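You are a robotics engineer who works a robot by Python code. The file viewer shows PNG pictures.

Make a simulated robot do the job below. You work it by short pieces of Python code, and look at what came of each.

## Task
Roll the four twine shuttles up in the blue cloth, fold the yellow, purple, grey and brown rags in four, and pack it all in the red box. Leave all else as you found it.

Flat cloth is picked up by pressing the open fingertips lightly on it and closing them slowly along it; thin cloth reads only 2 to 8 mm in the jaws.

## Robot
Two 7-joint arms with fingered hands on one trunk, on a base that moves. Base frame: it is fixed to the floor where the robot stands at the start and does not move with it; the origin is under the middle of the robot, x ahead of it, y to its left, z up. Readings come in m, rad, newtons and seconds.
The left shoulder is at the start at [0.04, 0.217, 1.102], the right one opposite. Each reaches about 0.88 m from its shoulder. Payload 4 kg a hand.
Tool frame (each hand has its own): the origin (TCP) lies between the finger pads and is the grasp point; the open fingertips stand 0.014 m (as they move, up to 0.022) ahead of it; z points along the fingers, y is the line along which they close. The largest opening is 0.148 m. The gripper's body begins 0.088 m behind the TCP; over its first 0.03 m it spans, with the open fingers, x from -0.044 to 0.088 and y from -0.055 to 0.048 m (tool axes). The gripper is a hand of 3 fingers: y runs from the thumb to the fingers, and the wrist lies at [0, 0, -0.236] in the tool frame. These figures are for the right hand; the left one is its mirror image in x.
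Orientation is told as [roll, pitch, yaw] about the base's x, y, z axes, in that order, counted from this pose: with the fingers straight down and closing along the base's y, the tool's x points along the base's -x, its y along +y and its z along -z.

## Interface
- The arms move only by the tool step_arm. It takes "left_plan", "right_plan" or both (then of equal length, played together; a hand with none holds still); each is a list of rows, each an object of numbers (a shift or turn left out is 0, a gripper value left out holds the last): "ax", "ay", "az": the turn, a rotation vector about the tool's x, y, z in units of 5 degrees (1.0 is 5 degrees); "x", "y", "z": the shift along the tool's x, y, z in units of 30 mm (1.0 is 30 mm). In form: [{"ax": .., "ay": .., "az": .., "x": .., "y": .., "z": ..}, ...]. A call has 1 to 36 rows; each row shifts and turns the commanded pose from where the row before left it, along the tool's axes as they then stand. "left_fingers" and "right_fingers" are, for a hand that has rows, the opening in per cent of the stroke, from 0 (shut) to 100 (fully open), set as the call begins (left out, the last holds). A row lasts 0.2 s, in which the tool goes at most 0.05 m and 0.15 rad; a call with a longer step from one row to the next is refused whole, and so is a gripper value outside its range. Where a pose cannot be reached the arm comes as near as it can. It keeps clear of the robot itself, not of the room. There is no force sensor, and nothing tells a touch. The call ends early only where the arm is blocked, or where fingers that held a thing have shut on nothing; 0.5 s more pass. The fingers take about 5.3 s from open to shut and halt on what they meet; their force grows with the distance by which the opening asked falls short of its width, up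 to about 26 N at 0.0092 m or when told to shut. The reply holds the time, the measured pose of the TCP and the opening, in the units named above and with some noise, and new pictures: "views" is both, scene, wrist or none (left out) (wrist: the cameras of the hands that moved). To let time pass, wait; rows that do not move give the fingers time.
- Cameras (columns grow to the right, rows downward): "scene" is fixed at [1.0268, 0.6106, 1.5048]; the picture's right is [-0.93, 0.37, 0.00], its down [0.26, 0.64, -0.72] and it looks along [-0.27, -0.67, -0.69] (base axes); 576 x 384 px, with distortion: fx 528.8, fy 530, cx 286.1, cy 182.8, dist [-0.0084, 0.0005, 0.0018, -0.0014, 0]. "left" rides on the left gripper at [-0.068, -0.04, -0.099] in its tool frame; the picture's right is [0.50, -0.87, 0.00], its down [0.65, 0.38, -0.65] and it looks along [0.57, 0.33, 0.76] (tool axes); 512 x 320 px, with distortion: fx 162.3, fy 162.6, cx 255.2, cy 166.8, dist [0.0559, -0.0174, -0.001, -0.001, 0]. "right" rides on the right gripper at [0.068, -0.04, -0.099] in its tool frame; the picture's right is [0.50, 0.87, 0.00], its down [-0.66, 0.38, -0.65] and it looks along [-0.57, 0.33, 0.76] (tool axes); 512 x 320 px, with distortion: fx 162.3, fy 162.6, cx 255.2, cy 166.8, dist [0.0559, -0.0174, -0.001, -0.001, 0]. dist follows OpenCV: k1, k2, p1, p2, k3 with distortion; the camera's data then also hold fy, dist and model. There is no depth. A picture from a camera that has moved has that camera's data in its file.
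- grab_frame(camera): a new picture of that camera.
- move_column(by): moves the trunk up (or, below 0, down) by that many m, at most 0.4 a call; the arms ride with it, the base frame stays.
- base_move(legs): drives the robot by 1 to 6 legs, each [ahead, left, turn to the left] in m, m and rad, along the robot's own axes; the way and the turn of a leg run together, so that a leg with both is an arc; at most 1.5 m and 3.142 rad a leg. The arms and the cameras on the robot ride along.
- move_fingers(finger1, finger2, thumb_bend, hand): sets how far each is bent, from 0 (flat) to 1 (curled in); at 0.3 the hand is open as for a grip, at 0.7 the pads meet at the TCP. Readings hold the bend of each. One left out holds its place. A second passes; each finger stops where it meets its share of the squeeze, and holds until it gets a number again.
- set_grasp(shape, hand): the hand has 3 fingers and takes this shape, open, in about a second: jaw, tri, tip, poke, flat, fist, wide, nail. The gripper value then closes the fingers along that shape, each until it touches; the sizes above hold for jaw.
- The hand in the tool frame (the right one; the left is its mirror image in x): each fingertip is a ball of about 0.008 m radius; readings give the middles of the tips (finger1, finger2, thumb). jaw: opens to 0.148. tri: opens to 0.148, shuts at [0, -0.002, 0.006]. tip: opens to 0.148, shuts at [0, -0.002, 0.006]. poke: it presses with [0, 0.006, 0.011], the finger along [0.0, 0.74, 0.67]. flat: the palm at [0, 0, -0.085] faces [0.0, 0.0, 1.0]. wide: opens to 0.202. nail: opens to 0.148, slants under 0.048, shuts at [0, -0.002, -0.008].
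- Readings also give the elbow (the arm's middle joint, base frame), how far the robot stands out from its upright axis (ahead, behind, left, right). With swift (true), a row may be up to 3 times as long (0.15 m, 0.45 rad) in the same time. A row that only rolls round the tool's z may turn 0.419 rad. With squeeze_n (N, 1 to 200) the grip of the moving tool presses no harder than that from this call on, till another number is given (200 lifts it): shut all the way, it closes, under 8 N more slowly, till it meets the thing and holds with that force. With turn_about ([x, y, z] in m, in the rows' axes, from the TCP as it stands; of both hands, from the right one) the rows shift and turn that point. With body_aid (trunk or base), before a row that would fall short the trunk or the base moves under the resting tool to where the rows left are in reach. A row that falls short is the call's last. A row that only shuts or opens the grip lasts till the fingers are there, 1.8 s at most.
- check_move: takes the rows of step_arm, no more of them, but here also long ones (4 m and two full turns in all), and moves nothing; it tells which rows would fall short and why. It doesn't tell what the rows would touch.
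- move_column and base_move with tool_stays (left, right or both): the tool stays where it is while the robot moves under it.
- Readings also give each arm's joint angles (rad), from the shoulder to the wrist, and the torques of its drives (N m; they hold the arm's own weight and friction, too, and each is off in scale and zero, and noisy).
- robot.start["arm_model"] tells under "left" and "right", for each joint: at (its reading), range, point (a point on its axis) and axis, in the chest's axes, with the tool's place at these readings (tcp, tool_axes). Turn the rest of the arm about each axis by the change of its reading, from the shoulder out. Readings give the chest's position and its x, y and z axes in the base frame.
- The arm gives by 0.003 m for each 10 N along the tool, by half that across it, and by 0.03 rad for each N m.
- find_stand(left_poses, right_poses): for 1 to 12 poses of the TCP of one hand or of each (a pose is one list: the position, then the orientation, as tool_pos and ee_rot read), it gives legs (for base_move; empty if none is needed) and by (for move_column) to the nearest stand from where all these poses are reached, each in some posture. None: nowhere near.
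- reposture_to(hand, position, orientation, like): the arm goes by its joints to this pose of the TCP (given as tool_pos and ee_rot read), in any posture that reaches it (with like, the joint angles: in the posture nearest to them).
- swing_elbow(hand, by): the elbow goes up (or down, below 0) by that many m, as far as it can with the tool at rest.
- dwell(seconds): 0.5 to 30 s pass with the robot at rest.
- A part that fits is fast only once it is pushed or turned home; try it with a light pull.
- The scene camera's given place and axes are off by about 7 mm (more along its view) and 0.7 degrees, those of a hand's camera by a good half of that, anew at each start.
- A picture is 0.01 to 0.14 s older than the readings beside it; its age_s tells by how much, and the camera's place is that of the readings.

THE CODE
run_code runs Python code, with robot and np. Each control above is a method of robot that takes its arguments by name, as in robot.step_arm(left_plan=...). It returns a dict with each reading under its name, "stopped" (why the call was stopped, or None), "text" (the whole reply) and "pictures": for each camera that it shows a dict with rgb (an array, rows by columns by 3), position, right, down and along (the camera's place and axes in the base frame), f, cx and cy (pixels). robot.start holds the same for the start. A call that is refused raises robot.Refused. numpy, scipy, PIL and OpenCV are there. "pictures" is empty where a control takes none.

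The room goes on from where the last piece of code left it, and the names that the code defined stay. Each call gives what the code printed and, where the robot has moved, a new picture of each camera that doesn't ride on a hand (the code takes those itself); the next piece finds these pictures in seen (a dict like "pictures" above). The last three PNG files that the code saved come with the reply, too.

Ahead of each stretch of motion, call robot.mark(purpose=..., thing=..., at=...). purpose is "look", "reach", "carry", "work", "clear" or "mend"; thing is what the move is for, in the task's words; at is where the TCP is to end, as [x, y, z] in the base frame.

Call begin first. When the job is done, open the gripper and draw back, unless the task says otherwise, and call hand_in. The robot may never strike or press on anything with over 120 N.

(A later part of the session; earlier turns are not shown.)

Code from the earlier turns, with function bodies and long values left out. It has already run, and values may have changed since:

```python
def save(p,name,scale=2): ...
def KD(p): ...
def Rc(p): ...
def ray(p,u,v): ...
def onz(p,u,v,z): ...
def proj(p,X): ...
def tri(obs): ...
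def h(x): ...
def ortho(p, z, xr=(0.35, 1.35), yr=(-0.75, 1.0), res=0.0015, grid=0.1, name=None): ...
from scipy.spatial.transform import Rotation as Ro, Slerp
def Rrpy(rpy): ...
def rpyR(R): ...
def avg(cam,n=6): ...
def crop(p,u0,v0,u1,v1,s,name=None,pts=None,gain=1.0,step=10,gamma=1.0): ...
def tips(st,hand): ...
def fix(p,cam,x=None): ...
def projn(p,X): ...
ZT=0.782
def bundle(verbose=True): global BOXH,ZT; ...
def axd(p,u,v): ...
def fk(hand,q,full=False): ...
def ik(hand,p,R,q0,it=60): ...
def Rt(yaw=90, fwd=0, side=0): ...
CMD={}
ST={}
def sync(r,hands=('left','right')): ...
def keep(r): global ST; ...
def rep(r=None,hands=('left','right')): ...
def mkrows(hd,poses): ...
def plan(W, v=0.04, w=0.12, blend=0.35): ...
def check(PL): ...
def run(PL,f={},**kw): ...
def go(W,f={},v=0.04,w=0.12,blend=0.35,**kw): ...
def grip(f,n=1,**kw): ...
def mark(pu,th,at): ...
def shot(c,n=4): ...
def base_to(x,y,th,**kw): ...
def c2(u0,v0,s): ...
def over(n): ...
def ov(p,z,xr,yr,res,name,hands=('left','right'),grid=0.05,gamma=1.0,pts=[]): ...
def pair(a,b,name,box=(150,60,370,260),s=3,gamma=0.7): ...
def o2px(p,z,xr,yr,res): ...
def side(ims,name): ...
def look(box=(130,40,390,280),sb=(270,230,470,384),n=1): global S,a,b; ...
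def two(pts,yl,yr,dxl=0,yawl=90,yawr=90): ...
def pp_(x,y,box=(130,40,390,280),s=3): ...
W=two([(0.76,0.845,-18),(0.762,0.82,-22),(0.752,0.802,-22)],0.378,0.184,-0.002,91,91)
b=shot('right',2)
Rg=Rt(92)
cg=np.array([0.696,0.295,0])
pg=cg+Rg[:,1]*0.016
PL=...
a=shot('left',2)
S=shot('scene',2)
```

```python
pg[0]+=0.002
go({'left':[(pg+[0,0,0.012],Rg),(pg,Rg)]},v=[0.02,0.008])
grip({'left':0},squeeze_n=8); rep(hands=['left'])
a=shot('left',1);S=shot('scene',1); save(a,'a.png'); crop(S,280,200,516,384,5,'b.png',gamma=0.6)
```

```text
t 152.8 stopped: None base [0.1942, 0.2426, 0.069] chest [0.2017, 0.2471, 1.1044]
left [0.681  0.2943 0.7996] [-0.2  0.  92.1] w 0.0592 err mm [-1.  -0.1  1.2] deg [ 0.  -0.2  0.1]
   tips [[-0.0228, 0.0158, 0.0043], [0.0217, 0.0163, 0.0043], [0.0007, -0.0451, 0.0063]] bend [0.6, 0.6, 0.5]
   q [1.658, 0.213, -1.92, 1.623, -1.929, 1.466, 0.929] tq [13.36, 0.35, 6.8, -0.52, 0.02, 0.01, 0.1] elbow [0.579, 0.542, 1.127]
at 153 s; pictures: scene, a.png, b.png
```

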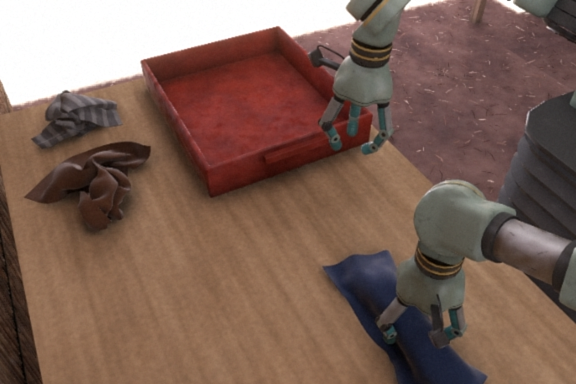

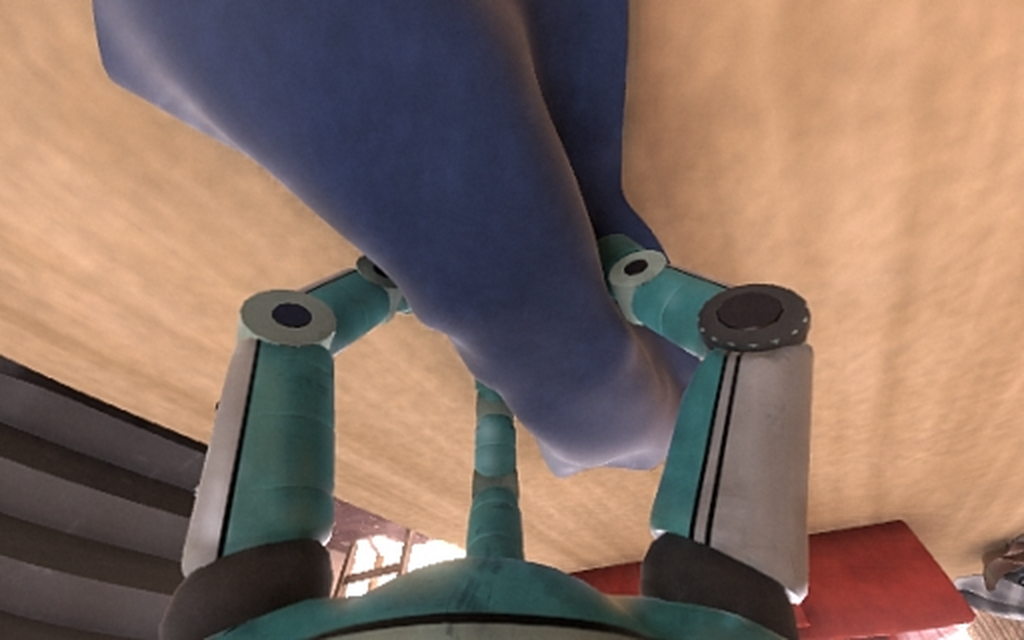

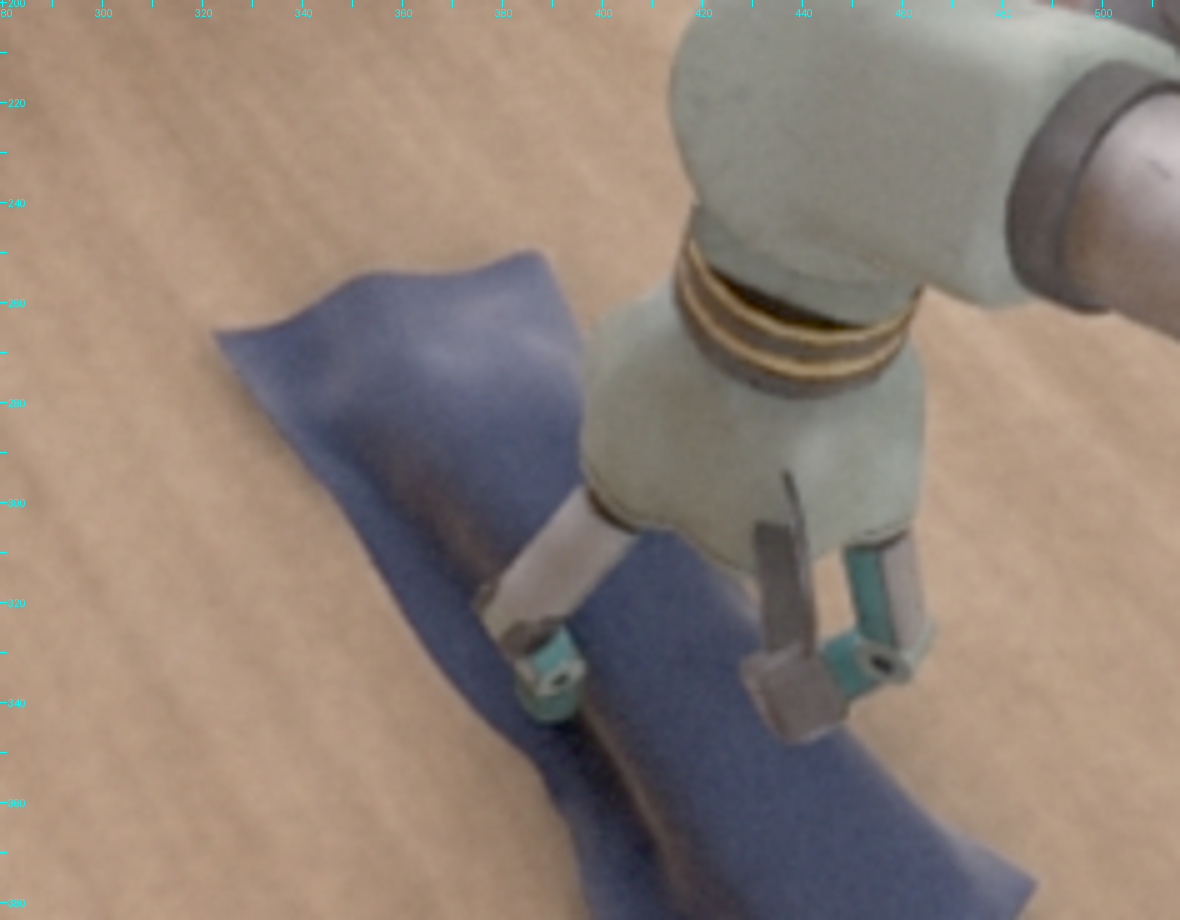

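```python
mark('work','blue cloth roll',[0.76,0.40,pg[2]+0.065])
PL=plan({'left':[(pg+[0,0,0.02],Rg),(pg+[0.01,0.01,0.06],Rg),([0.755,0.39,pg[2]+0.068],Rt(93))]},v=[0.008,0.015,0.02]); run(PL); rep(hands=['left'])
a=shot('left',1);b=shot('right',1);S=shot('scene',1); save(a,'a.png'); crop(S,280,200,516,384,5,'b.png',gamma=0.6); crop(b,120,170,300,300,6,'c.png',gamma=0.7)
check(plan({'left':[([0.815,0.405,pg[2]+0.012],Rt(94)),([0.845,0.41,pg[2]+0.003],Rt(94))]},v=0.012))
```

```text
t 155.9 stopped: None base [0.1942, 0.2426, 0.069] chest [0.2021, 0.2476, 1.1044]
left [0.7535 0.3899 0.8672] [ 0.1 -0.4 93. ] w 0.0458 err mm [-1.5 -0.1  0.8] deg [ 0.4  0.1 -0. ]
   tips [[-0.0192, 0.0127, 0.0042], [0.0164, 0.0121, 0.0051], [0.0005, -0.0356, 0.006]] bend [0.63, 0.64, 0.54]
   q [1.78, 0.342, -1.936, 1.403, -1.792, 1.578, 0.51] tq [16.42, 0.32, 6.72, -2.05, -0.09, -0.07, 0.08] elbow [0.562, 0.587, 1.168]
10 rows: every row is in reach
left fingertips at the last pose, as now bent (base frame): [[0.83, 0.428, 0.798], [0.832, 0.393, 0.797], [0.88, 0.412, 0.796]]
at 156 s; pictures: scene, a.png, b.png, c.png
```

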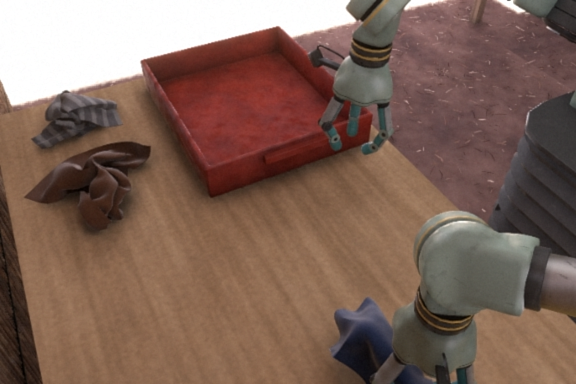

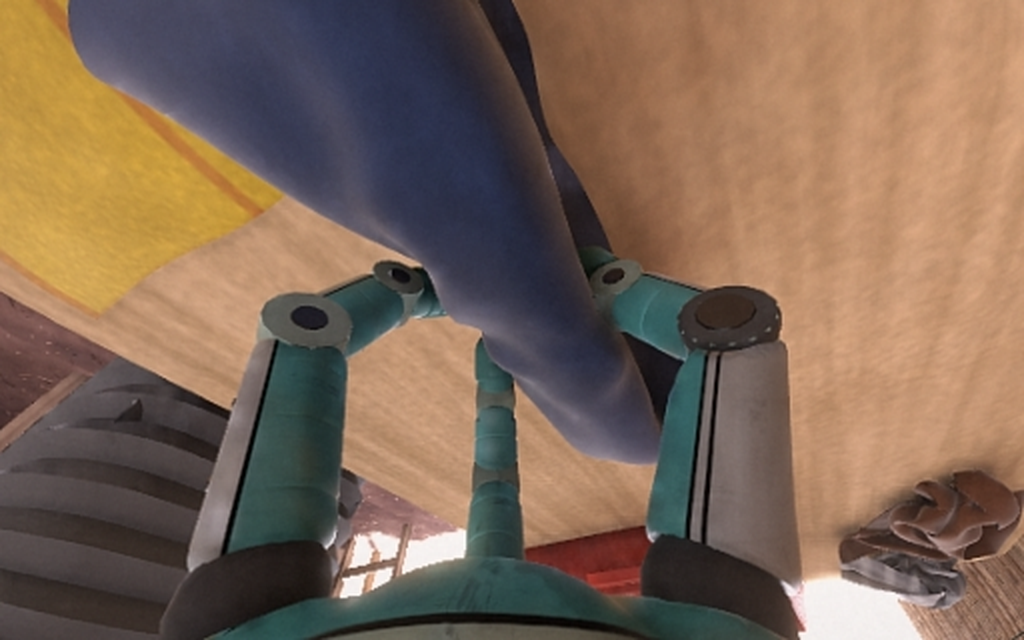

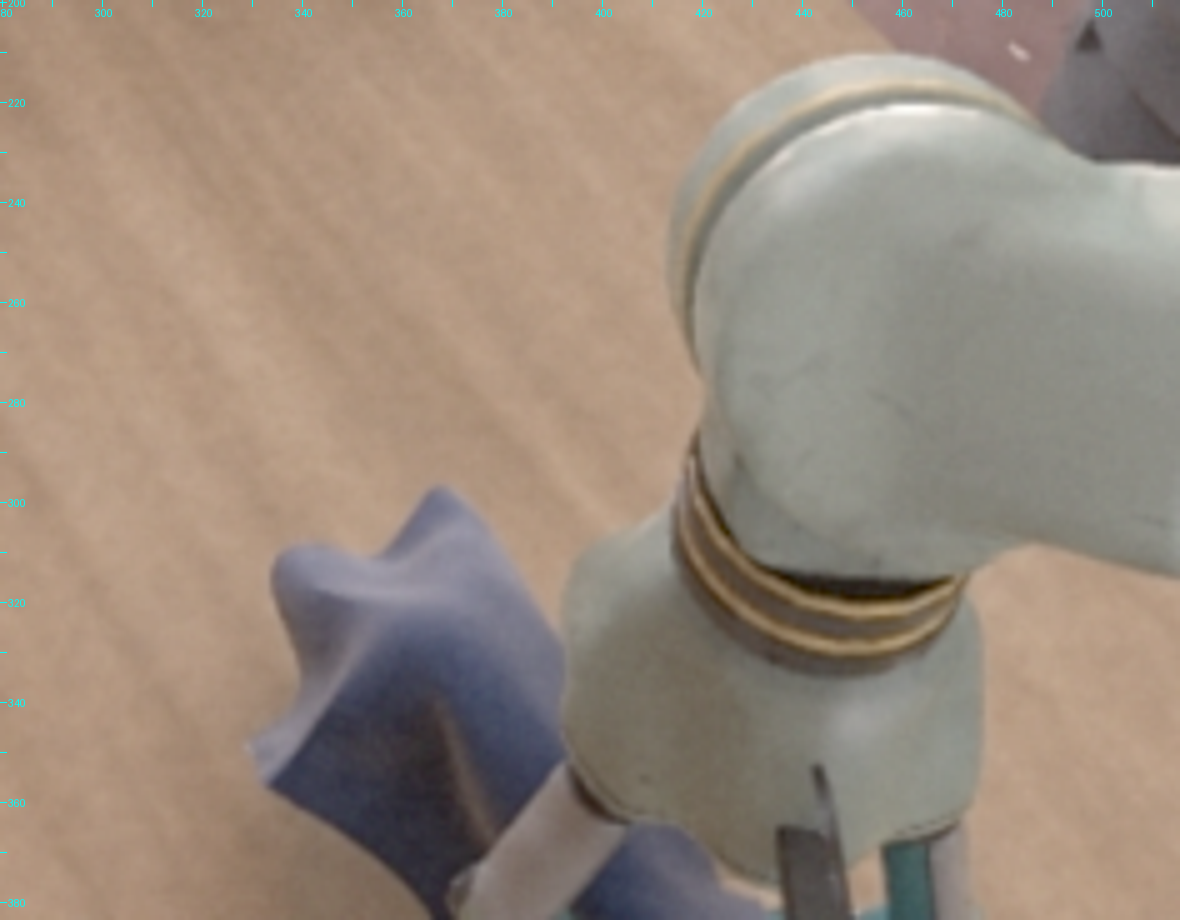

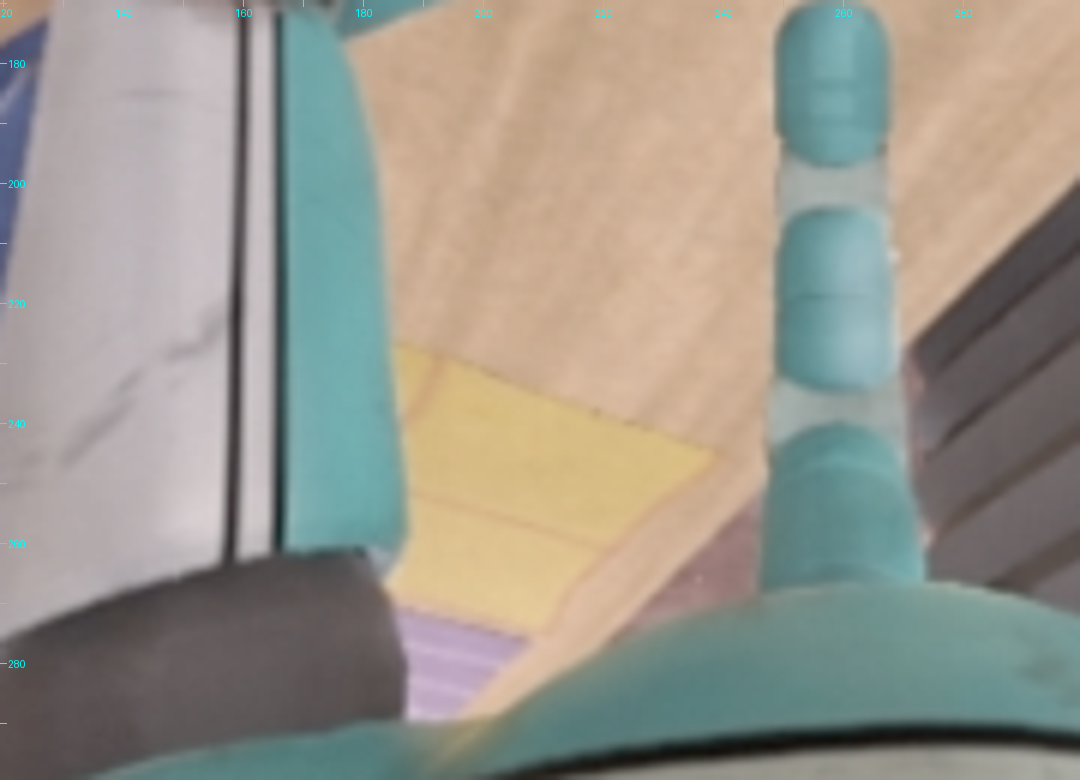

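```python
crop(b,40,130,200,290,6,'c.png',gamma=0.6,pts=proj(b,[[0.78,0.27,ZT],[0.78,0.27,ZT+0.03],[0.78,0.27,ZT+0.06],[0.78,0.27,ZT+0.09]]))
g=c2(280,200,5); print([onz(S,*g(268,787),z) for z in (0.79,0.81,0.83)])
print(onz(a,h(103),h(315),ZT+.002))
```

```text
[array([0.8181, 0.2903, 0.79  ]), array([0.8238, 0.2992, 0.81  ]), array([0.8295, 0.3081, 0.83  ])]
[0.4722 0.4573 0.7814]
at 156 s; pictures: c.png
```

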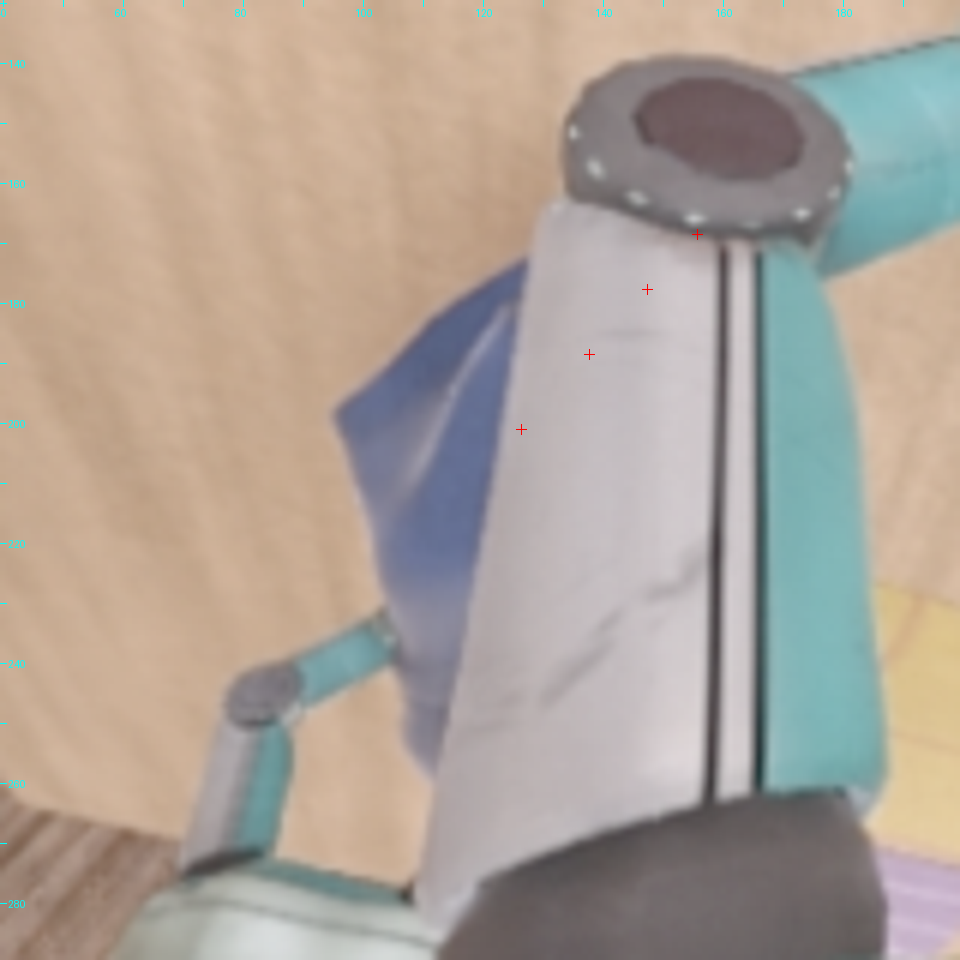

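```python
for xy in [(268,787),(245,745),(275,560)]: print(tri([(S,*g(*xy)),(b,95,198.7)]))
print(tips(ST,'left'))
crop(a,200,0,380,240,5,'a.png',gamma=0.5)
```

```text
(array([0.8371, 0.3202, 0.857 ]), [0.0001, 0.0001])
(array([0.8361, 0.3102, 0.8613]), [0.0029, 0.0029])
(array([0.816 , 0.2726, 0.8819]), [0.0022, 0.0022])
[[0.7398 0.4084 0.8632]
 [0.7423 0.3729 0.862 ]
 [0.7891 0.3913 0.8611]]
at 156 s; pictures: a.png
```

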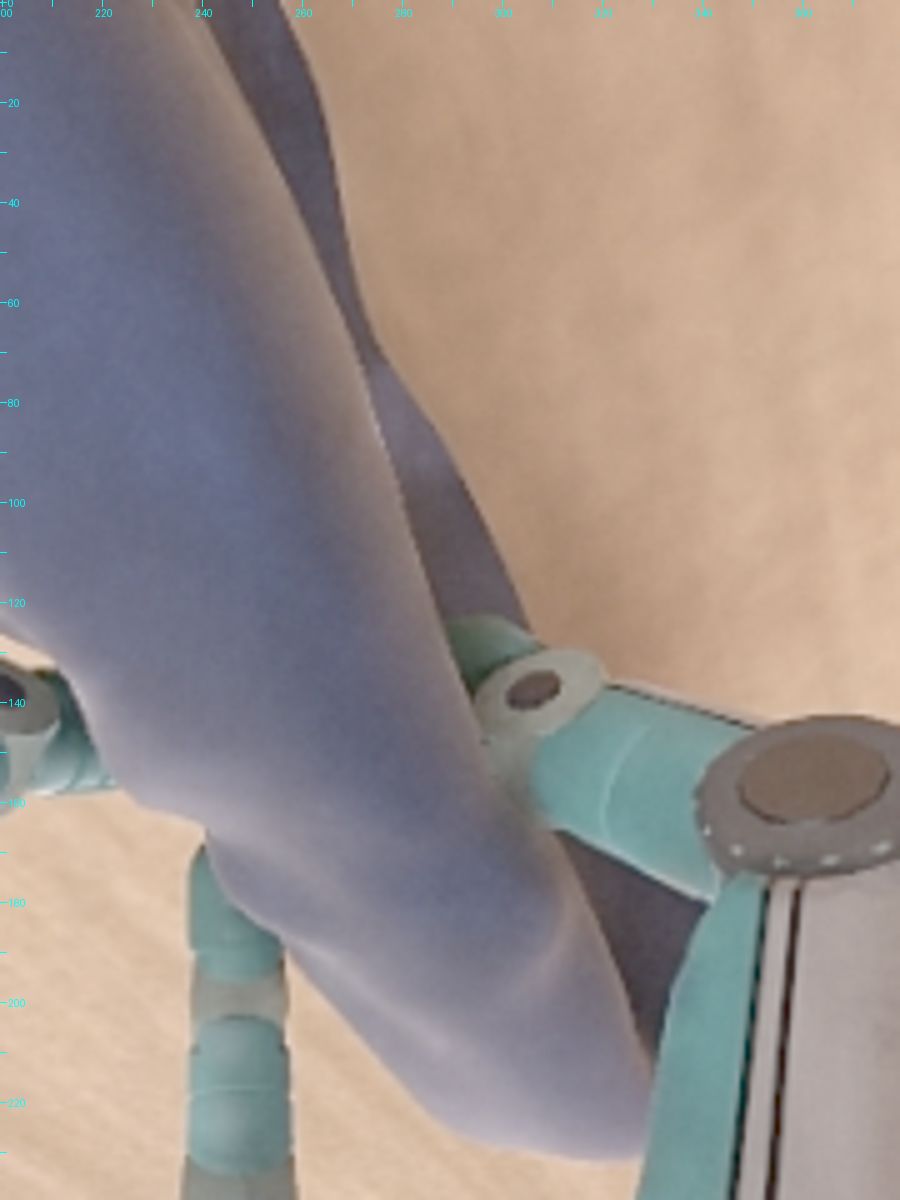

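```python
def Rside(yaw0,yaw,side): return Ro.from_euler('z',yaw0,degrees=True).as_matrix()@Rt(yaw,0,side)
pk=np.array([0.76,0.265,ZT+0.095])
PL=plan({'left':[([0.755,0.33,0.885],Rside(3,135,-8)),([0.758,0.28,0.88],Rside(3,180,-25)),(pk,Rside(3,180,-55))]},v=0.02,w=0.11); r=check(PL)
r=check(plan({'left':[([0.755,0.33,0.885],Rside(3,135,-8)),([0.758,0.28,0.88],Rside(3,180,-25)),(pk,Rside(3,180,-55)),([0.755,0.36,ZT+0.045],Rside(3,180,-55))]},v=0.02,w=0.11))
```

```text
20 rows: every row is in reach
left fingertips at the last pose, as now bent (base frame): [[0.74, 0.253, 0.883], [0.775, 0.254, 0.883], [0.758, 0.28, 0.842]]
25 rows: every row is in reach
left fingertips at the last pose, as now bent (base frame): [[0.736, 0.348, 0.833], [0.771, 0.349, 0.833], [0.754, 0.375, 0.792]]
at 156 s; pictures: scene
```

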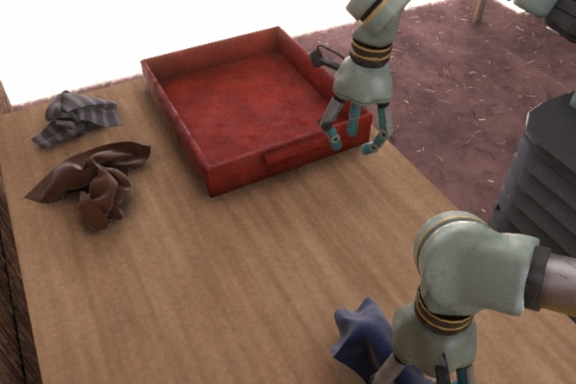

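```python
mark('work','blue cloth roll',pk)
run(PL); rep(hands=['left'])
a=shot('left',1);b=shot('right',1);S=shot('scene',1); save(a,'a.png'); crop(S,250,180,486,384,5,'b.png',gamma=0.6); crop(b,40,80,300,300,4,'c.png',gamma=0.6)
```

```text
t 160.8 stopped: None base [0.1942, 0.2426, 0.069] chest [0.202, 0.2479, 1.1039]
left [0.7591 0.2652 0.875 ] [  55.2    0.  -177. ] w 0.0297 err mm [-0.9  0.2  0.6] deg [-0.2 -0.   0. ]
   tips [[-0.0098, 0.0089, 0.0028], [0.0081, 0.007, 0.0032], [-0.0003, -0.029, 0.0059]] bend [0.68, 0.7, 0.59]
   q [1.253, 0.497, -1.318, 1.414, -1.428, 1.1, 1.894] tq [14.93, 1.37, 8.67, 1.95, 0.48, -0.3, 0.07] elbow [0.53, 0.638, 1.008]
at 162 s; pictures: scene, a.png, b.png, c.png
```

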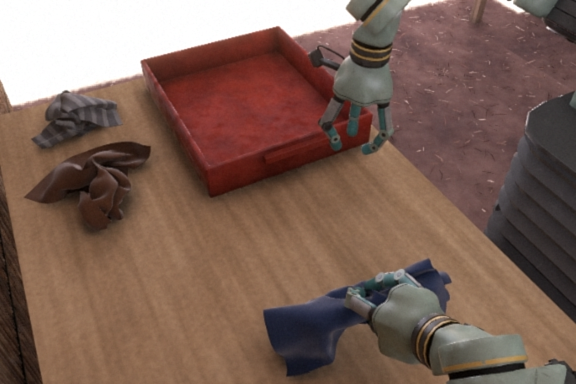

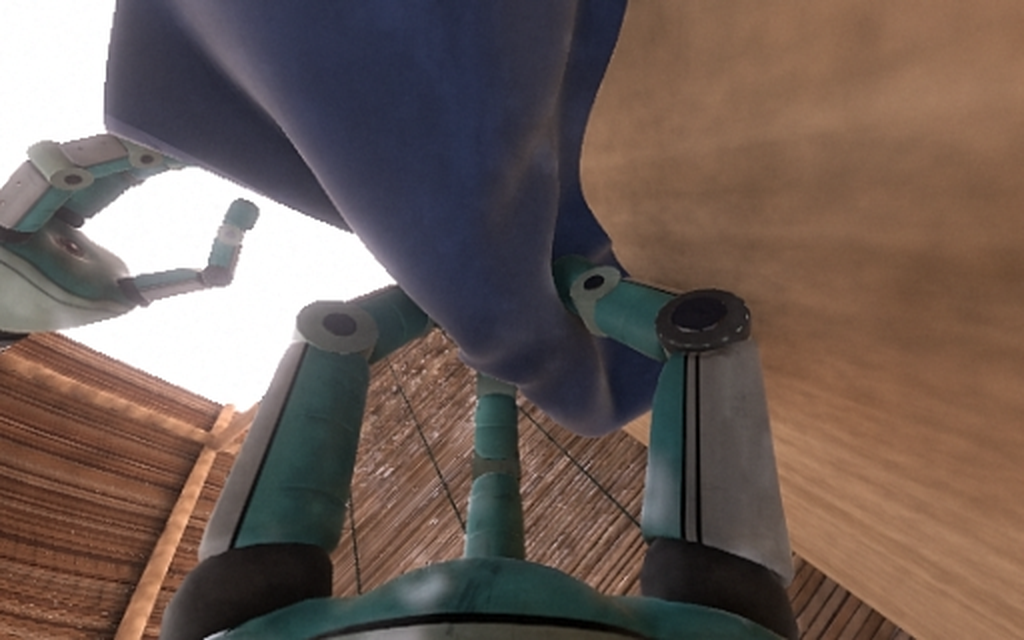

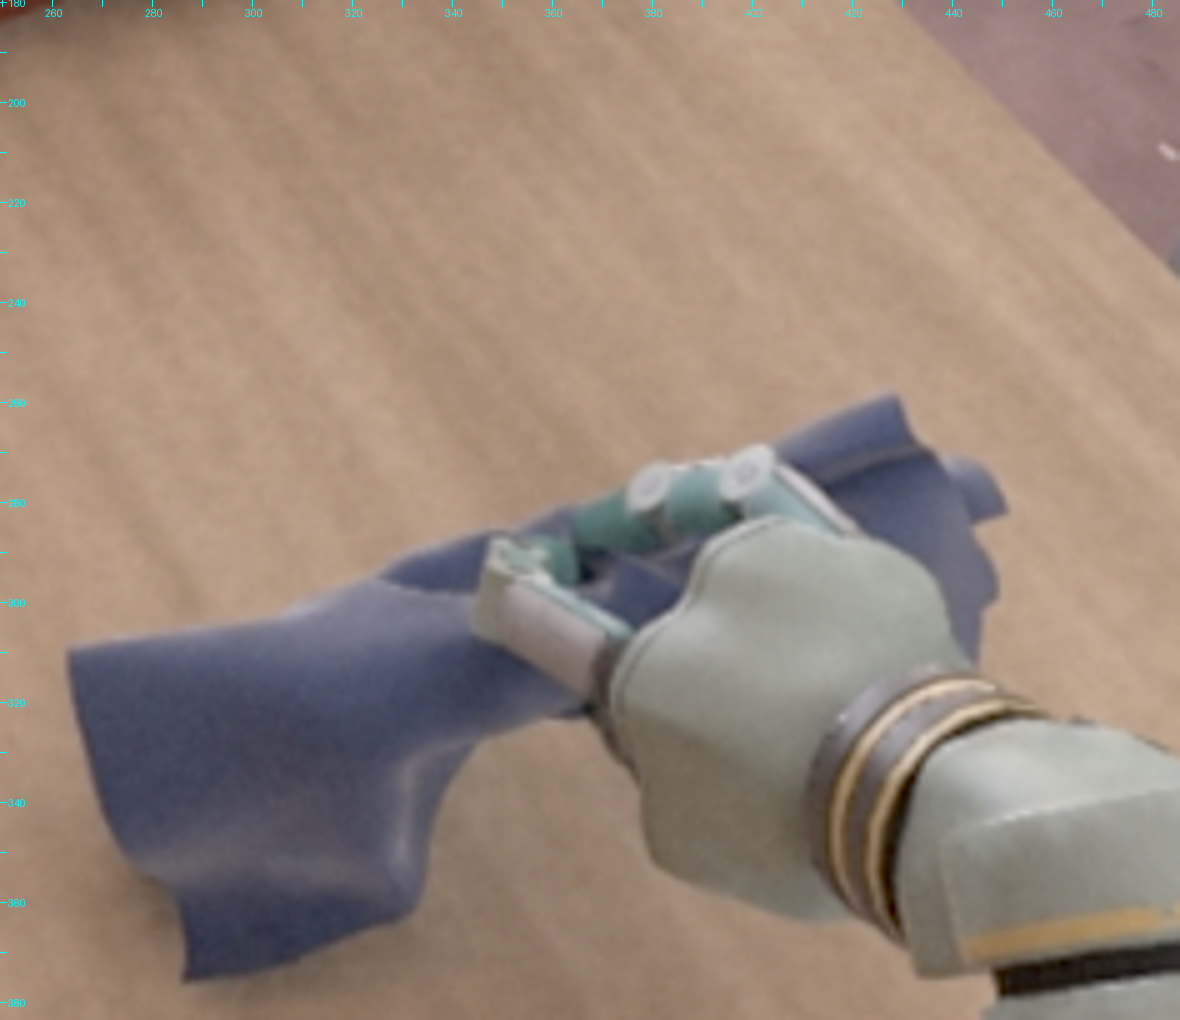

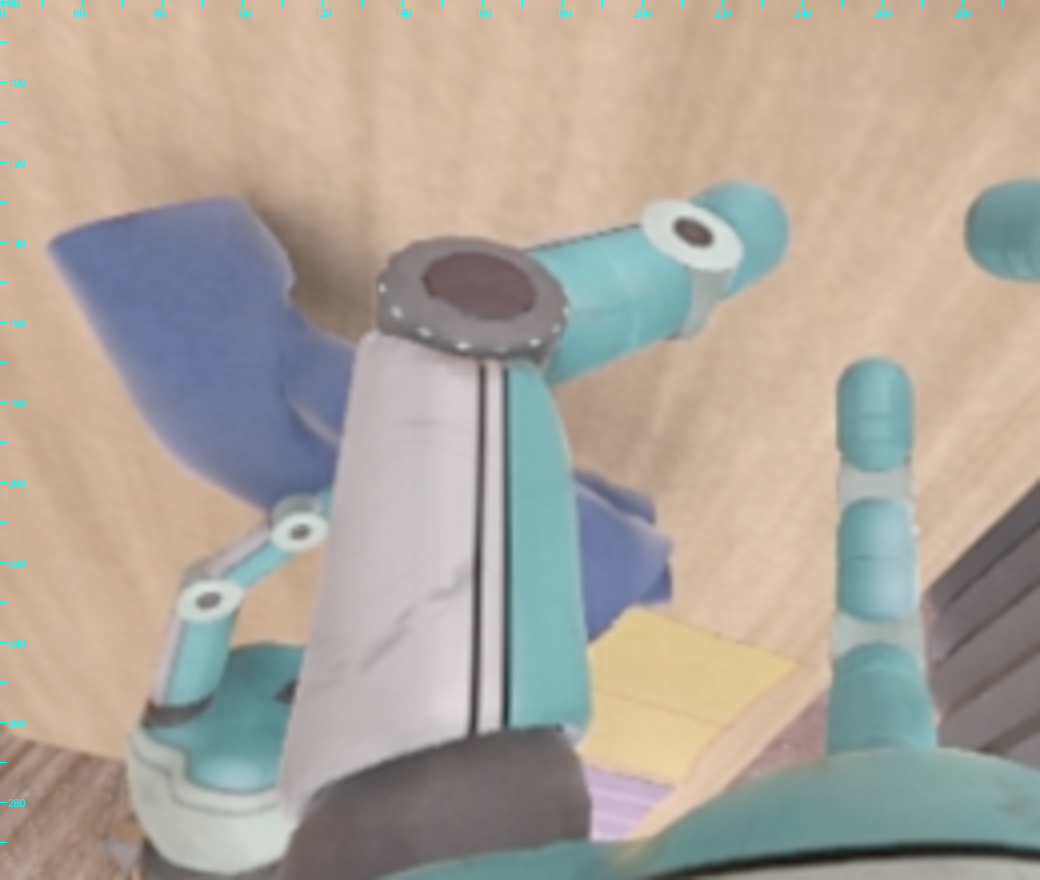

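```python
g=c2(250,180,5); k=c2(40,80,4)
for n,s1,s2 in [('far top',(68,652),(48,245)),('far corner',(185,980),(292,295)),('far corner2',(185,980),(240,200)),('far fold',(130,860),(240,200)),('near top',(895,395),(672,540)),('near',(1008,512),(672,598))]: print(n,tri([(S,*g(*s1)),(b,*k(*s2))]))
print(tips(ST,'left'))
```

```text
far top (array([0.8948, 0.2162, 0.851 ]), [0.001, 0.001])
far corner (array([0.878 , 0.2859, 0.7697]), [0.0102, 0.0102])
far corner2 (array([0.8941, 0.2659, 0.7508]), [0.0125, 0.0125])
far fold (array([0.8895, 0.2401, 0.7708]), [0.0016, 0.0016])
near top (array([0.6425, 0.2366, 0.8637]), [0.005, 0.005])
near (array([0.6287, 0.2835, 0.8618]), [0.0001, 0.0001])
[[0.7497 0.2573 0.8807]
 [0.7675 0.259  0.8789]
 [0.7582 0.2769 0.8478]]
at 162 s; pictures: none, as the robot has not moved
```

```python
th=np.array([0,-0.029,0.006])
def bythumb(p,s): R=Rside(3,180,s); return (np.array(p)-R@th,R)
W={'left':[bythumb([0.757,0.31,ZT+0.04],-55),bythumb([0.755,0.35,ZT+0.022],-55),bythumb([0.753,0.385,ZT+0.019],-50),bythumb([0.752,0.395,ZT+0.019],-22)]}
mark('work','blue cloth roll',W['left'][-1][0])
PL=plan(W,v=0.012,w=0.08); check(PL); run(PL); rep(hands=['left'])
a=shot('left',1);b=shot('right',1);S=shot('scene',1); save(a,'a.png'); crop(S,250,180,516,384,5,'b.png',gamma=0.6); crop(b,40,80,300,300,4,'c.png',gamma=0.6)
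```

```text
17 rows: every row is in reach
left fingertips at the last pose, as now bent (base frame): [[0.742, 0.36, 0.815], [0.76, 0.364, 0.815], [0.75, 0.395, 0.799]]
t 166.0 stopped: None base [0.1942, 0.2426, 0.069] chest [0.2008, 0.2475, 1.1038]
left [0.7525 0.3706 0.821 ] [  22.1    0.2 -177.1] w 0.0259 err mm [-0.8  0.2  6.1] deg [-0.1 -0.2 -0.1]
   tips [[-0.0104, 0.01, 0.0051], [0.0062, 0.0103, 0.0032], [0.0007, -0.0269, 0.0067]] bend [0.67, 0.7, 0.6]
   q [1.485, 0.525, -1.63, 1.44, -1.768, 1.372, 2.016] tq [10.74, 0.99, 3.24, 0.03, -0.43, 0.22, 0.17] elbow [0.539, 0.647, 1.075]
at 167 s; pictures: scene, a.png, b.png, c.png
```

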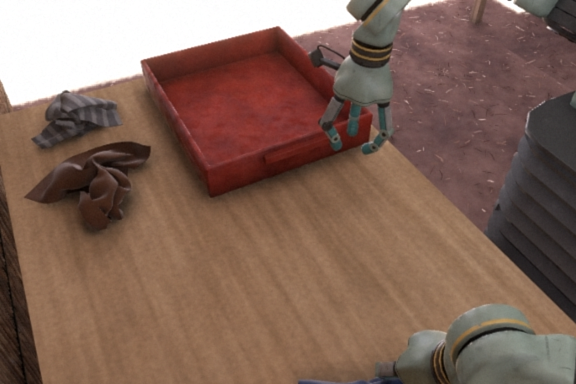

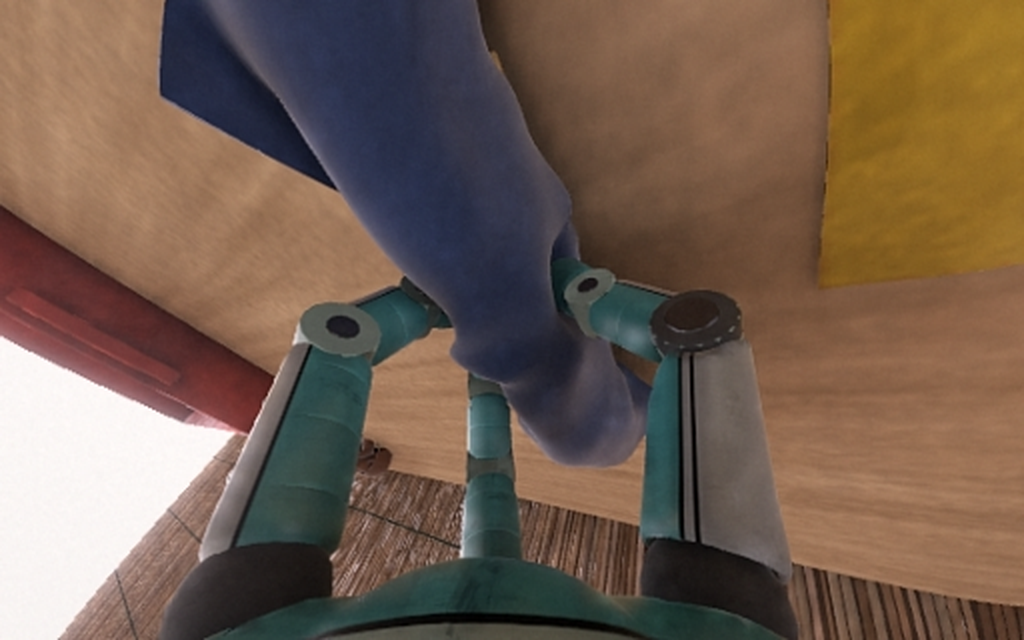

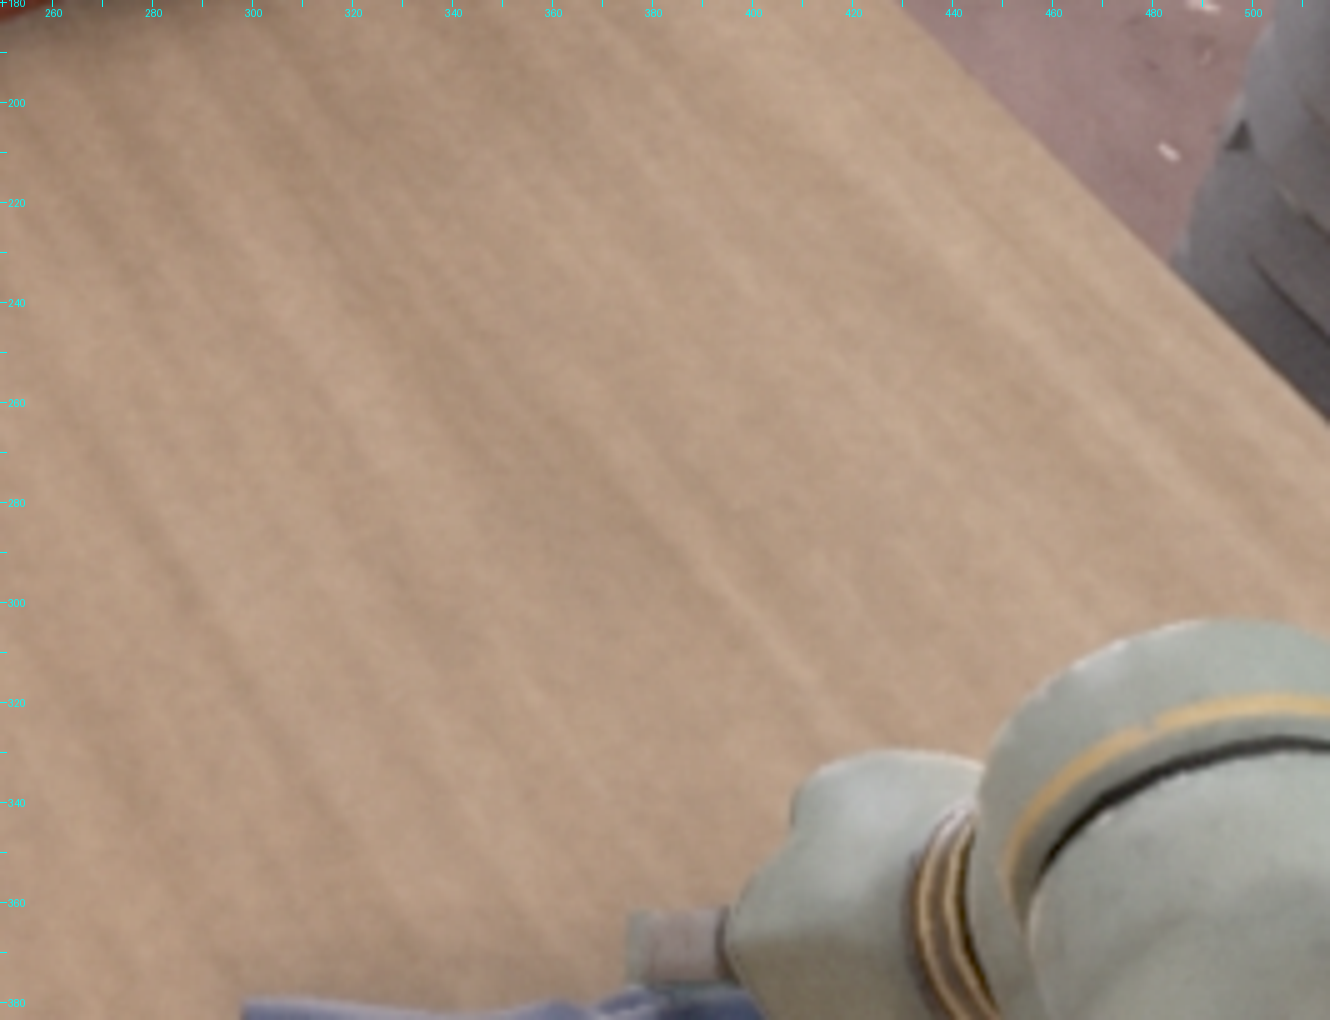

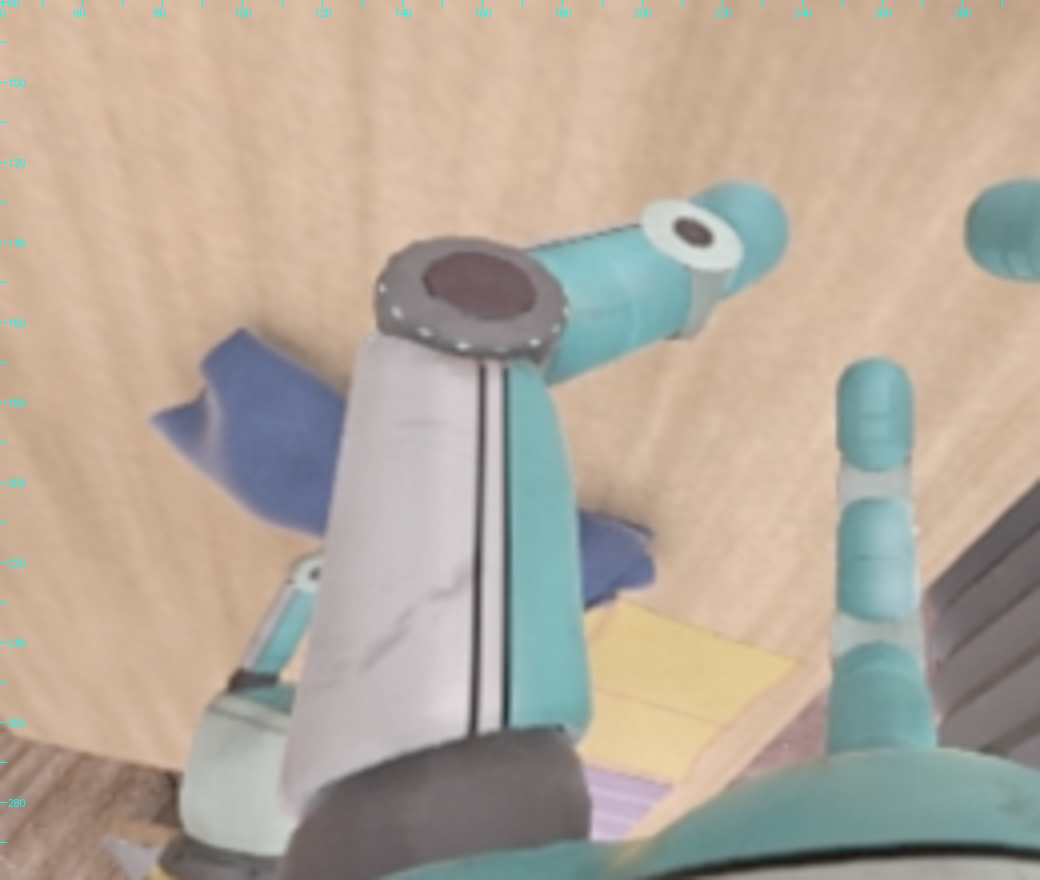

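```python
p0,R_=CMD['left']
mark('clear','blue cloth roll',[0.72,0.42,0.92])
go({'left':[(p0+[0,-0.004,0.012],Rside(3,180,-8))]},{'left':72},v=0.002,w=0.025); grip({'left':72})
a=shot('left',1); save(a,'c.png')
go({'left':[(p0+[0,-0.004,0.06],Rside(3,180,-5)),([0.70,0.40,0.93],Rside(3,160,0))]},v=[0.02,0.03]); rep(hands=['left'])
a=shot('left',2);b=shot('right',2); save(a,'a.png');  crop(b,40,80,300,300,4,'b.png',gamma=0.6)
```

```text
t 172.7 stopped: None base [0.1942, 0.2426, 0.069] chest [0.2017, 0.2477, 1.1039]
left [0.6986 0.3999 0.9306] [ -0.1  -0.2 163.1] w 0.1064 err mm [-1.4 -0.1  0.6] deg [0.2 0.1 0.1]
   tips [[-0.0533, 0.0307, 0.0053], [0.053, 0.0307, 0.0057], [0.0003, -0.061, 0.0063]] bend [0.41, 0.41, 0.41]
   q [1.873, 0.468, -1.824, 1.665, -1.845, 1.73, 1.82] tq [14.5, 0.21, 7.24, -1.38, -0.02, -0.02, 0.05] elbow [0.536, 0.629, 1.198]
at 174 s; pictures: scene, c.png, a.png, b.png
```

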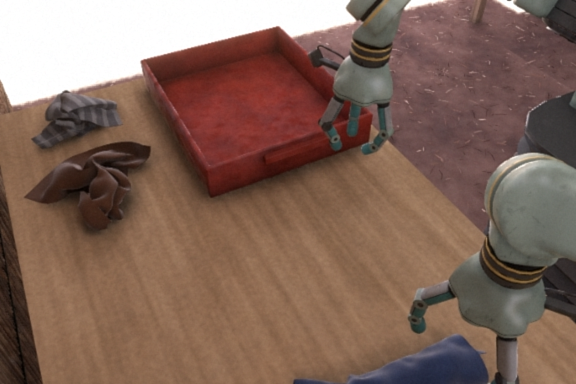

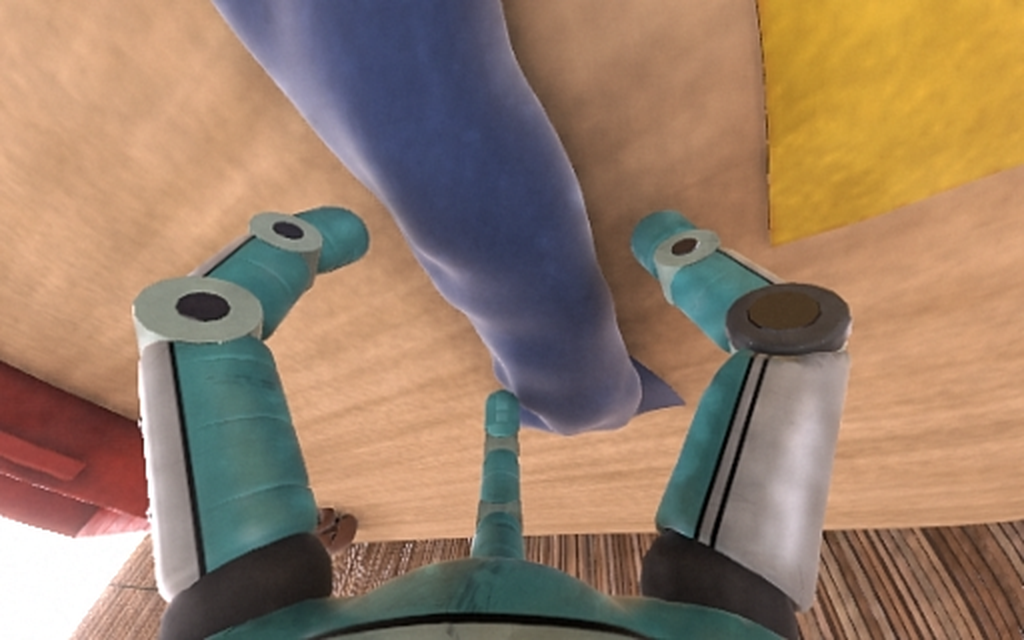

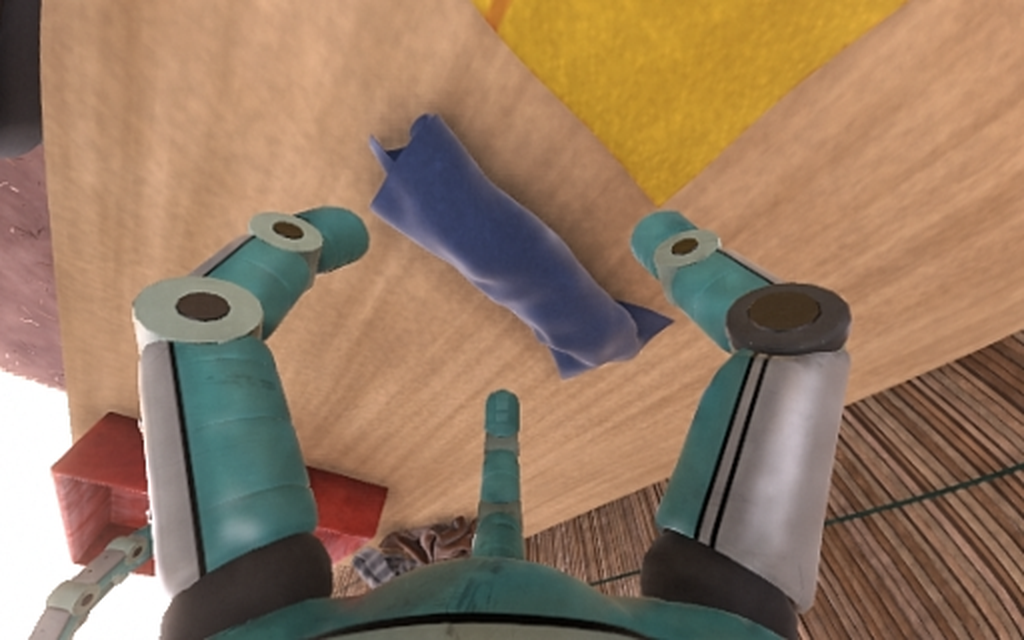

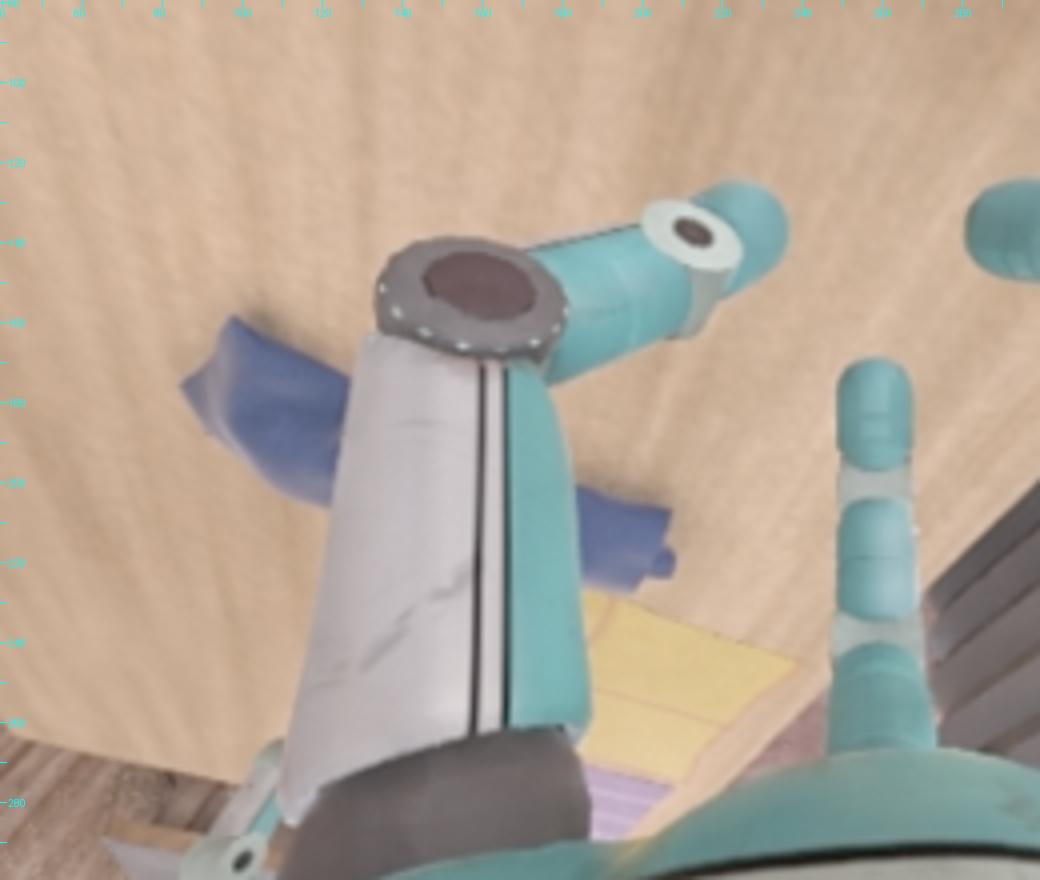

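```python
ov(a,ZT+0.018,(0.55,0.95),(0.25,0.6),0.0005,'c.png',gamma=0.6,hands=[])
mark('reach','yellow rag',[0.62,0.39,0.94])
base_to(0.152,0.605,0.07); rep()
a=shot('left',2);b=shot('right',2)
ov(a,ZT+0.002,(0.36,0.96),(0.25,1.15),0.0008,'a.png',gamma=0.8,hands=[]);ov(b,ZT+0.002,(0.36,0.96),(0.25,1.15),0.0008,'b.png',gamma=0.8,hands=[])
```

```text
t 177.2 stopped: None base [0.1519, 0.609, 0.069] chest [0.1597, 0.6109, 1.1039]
left [0.6571 0.7616 0.9306] [  0.    0.  162.7] w 0.1064 err mm [0. 0. 0.] deg [0. 0. 0.]
   tips [[-0.0533, 0.0307, 0.0053], [0.053, 0.0307, 0.0057], [0.0003, -0.061, 0.0063]] bend [0.41, 0.41, 0.41]
   q [1.873, 0.471, -1.822, 1.667, -1.845, 1.726, 1.819] tq [14.02, -0.22, 7.39, -1.28, 0.04, 0.01, 0.14] elbow [0.495, 0.991, 1.198]
right [0.6173 0.3816 0.9392] [-5.   0.1 90.8] w 0.0406 err mm [0. 0. 0.] deg [0. 0. 0.]
   tips [[0.0246, 0.014, 0.0063], [-0.0241, 0.0136, 0.0056], [0.0013, -0.0276, 0.006]] bend [0.59, 0.59, 0.59]
   q [2.073, 0.902, -2.0, 2.063, -1.89, 1.642, 0.648] tq [13.93, -2.97, 6.84, -0.52, -0.03, 0.01, -0.06] elbow [0.45, 0.143, 1.213]
at 178 s; pictures: scene, c.png, a.png, b.png
```

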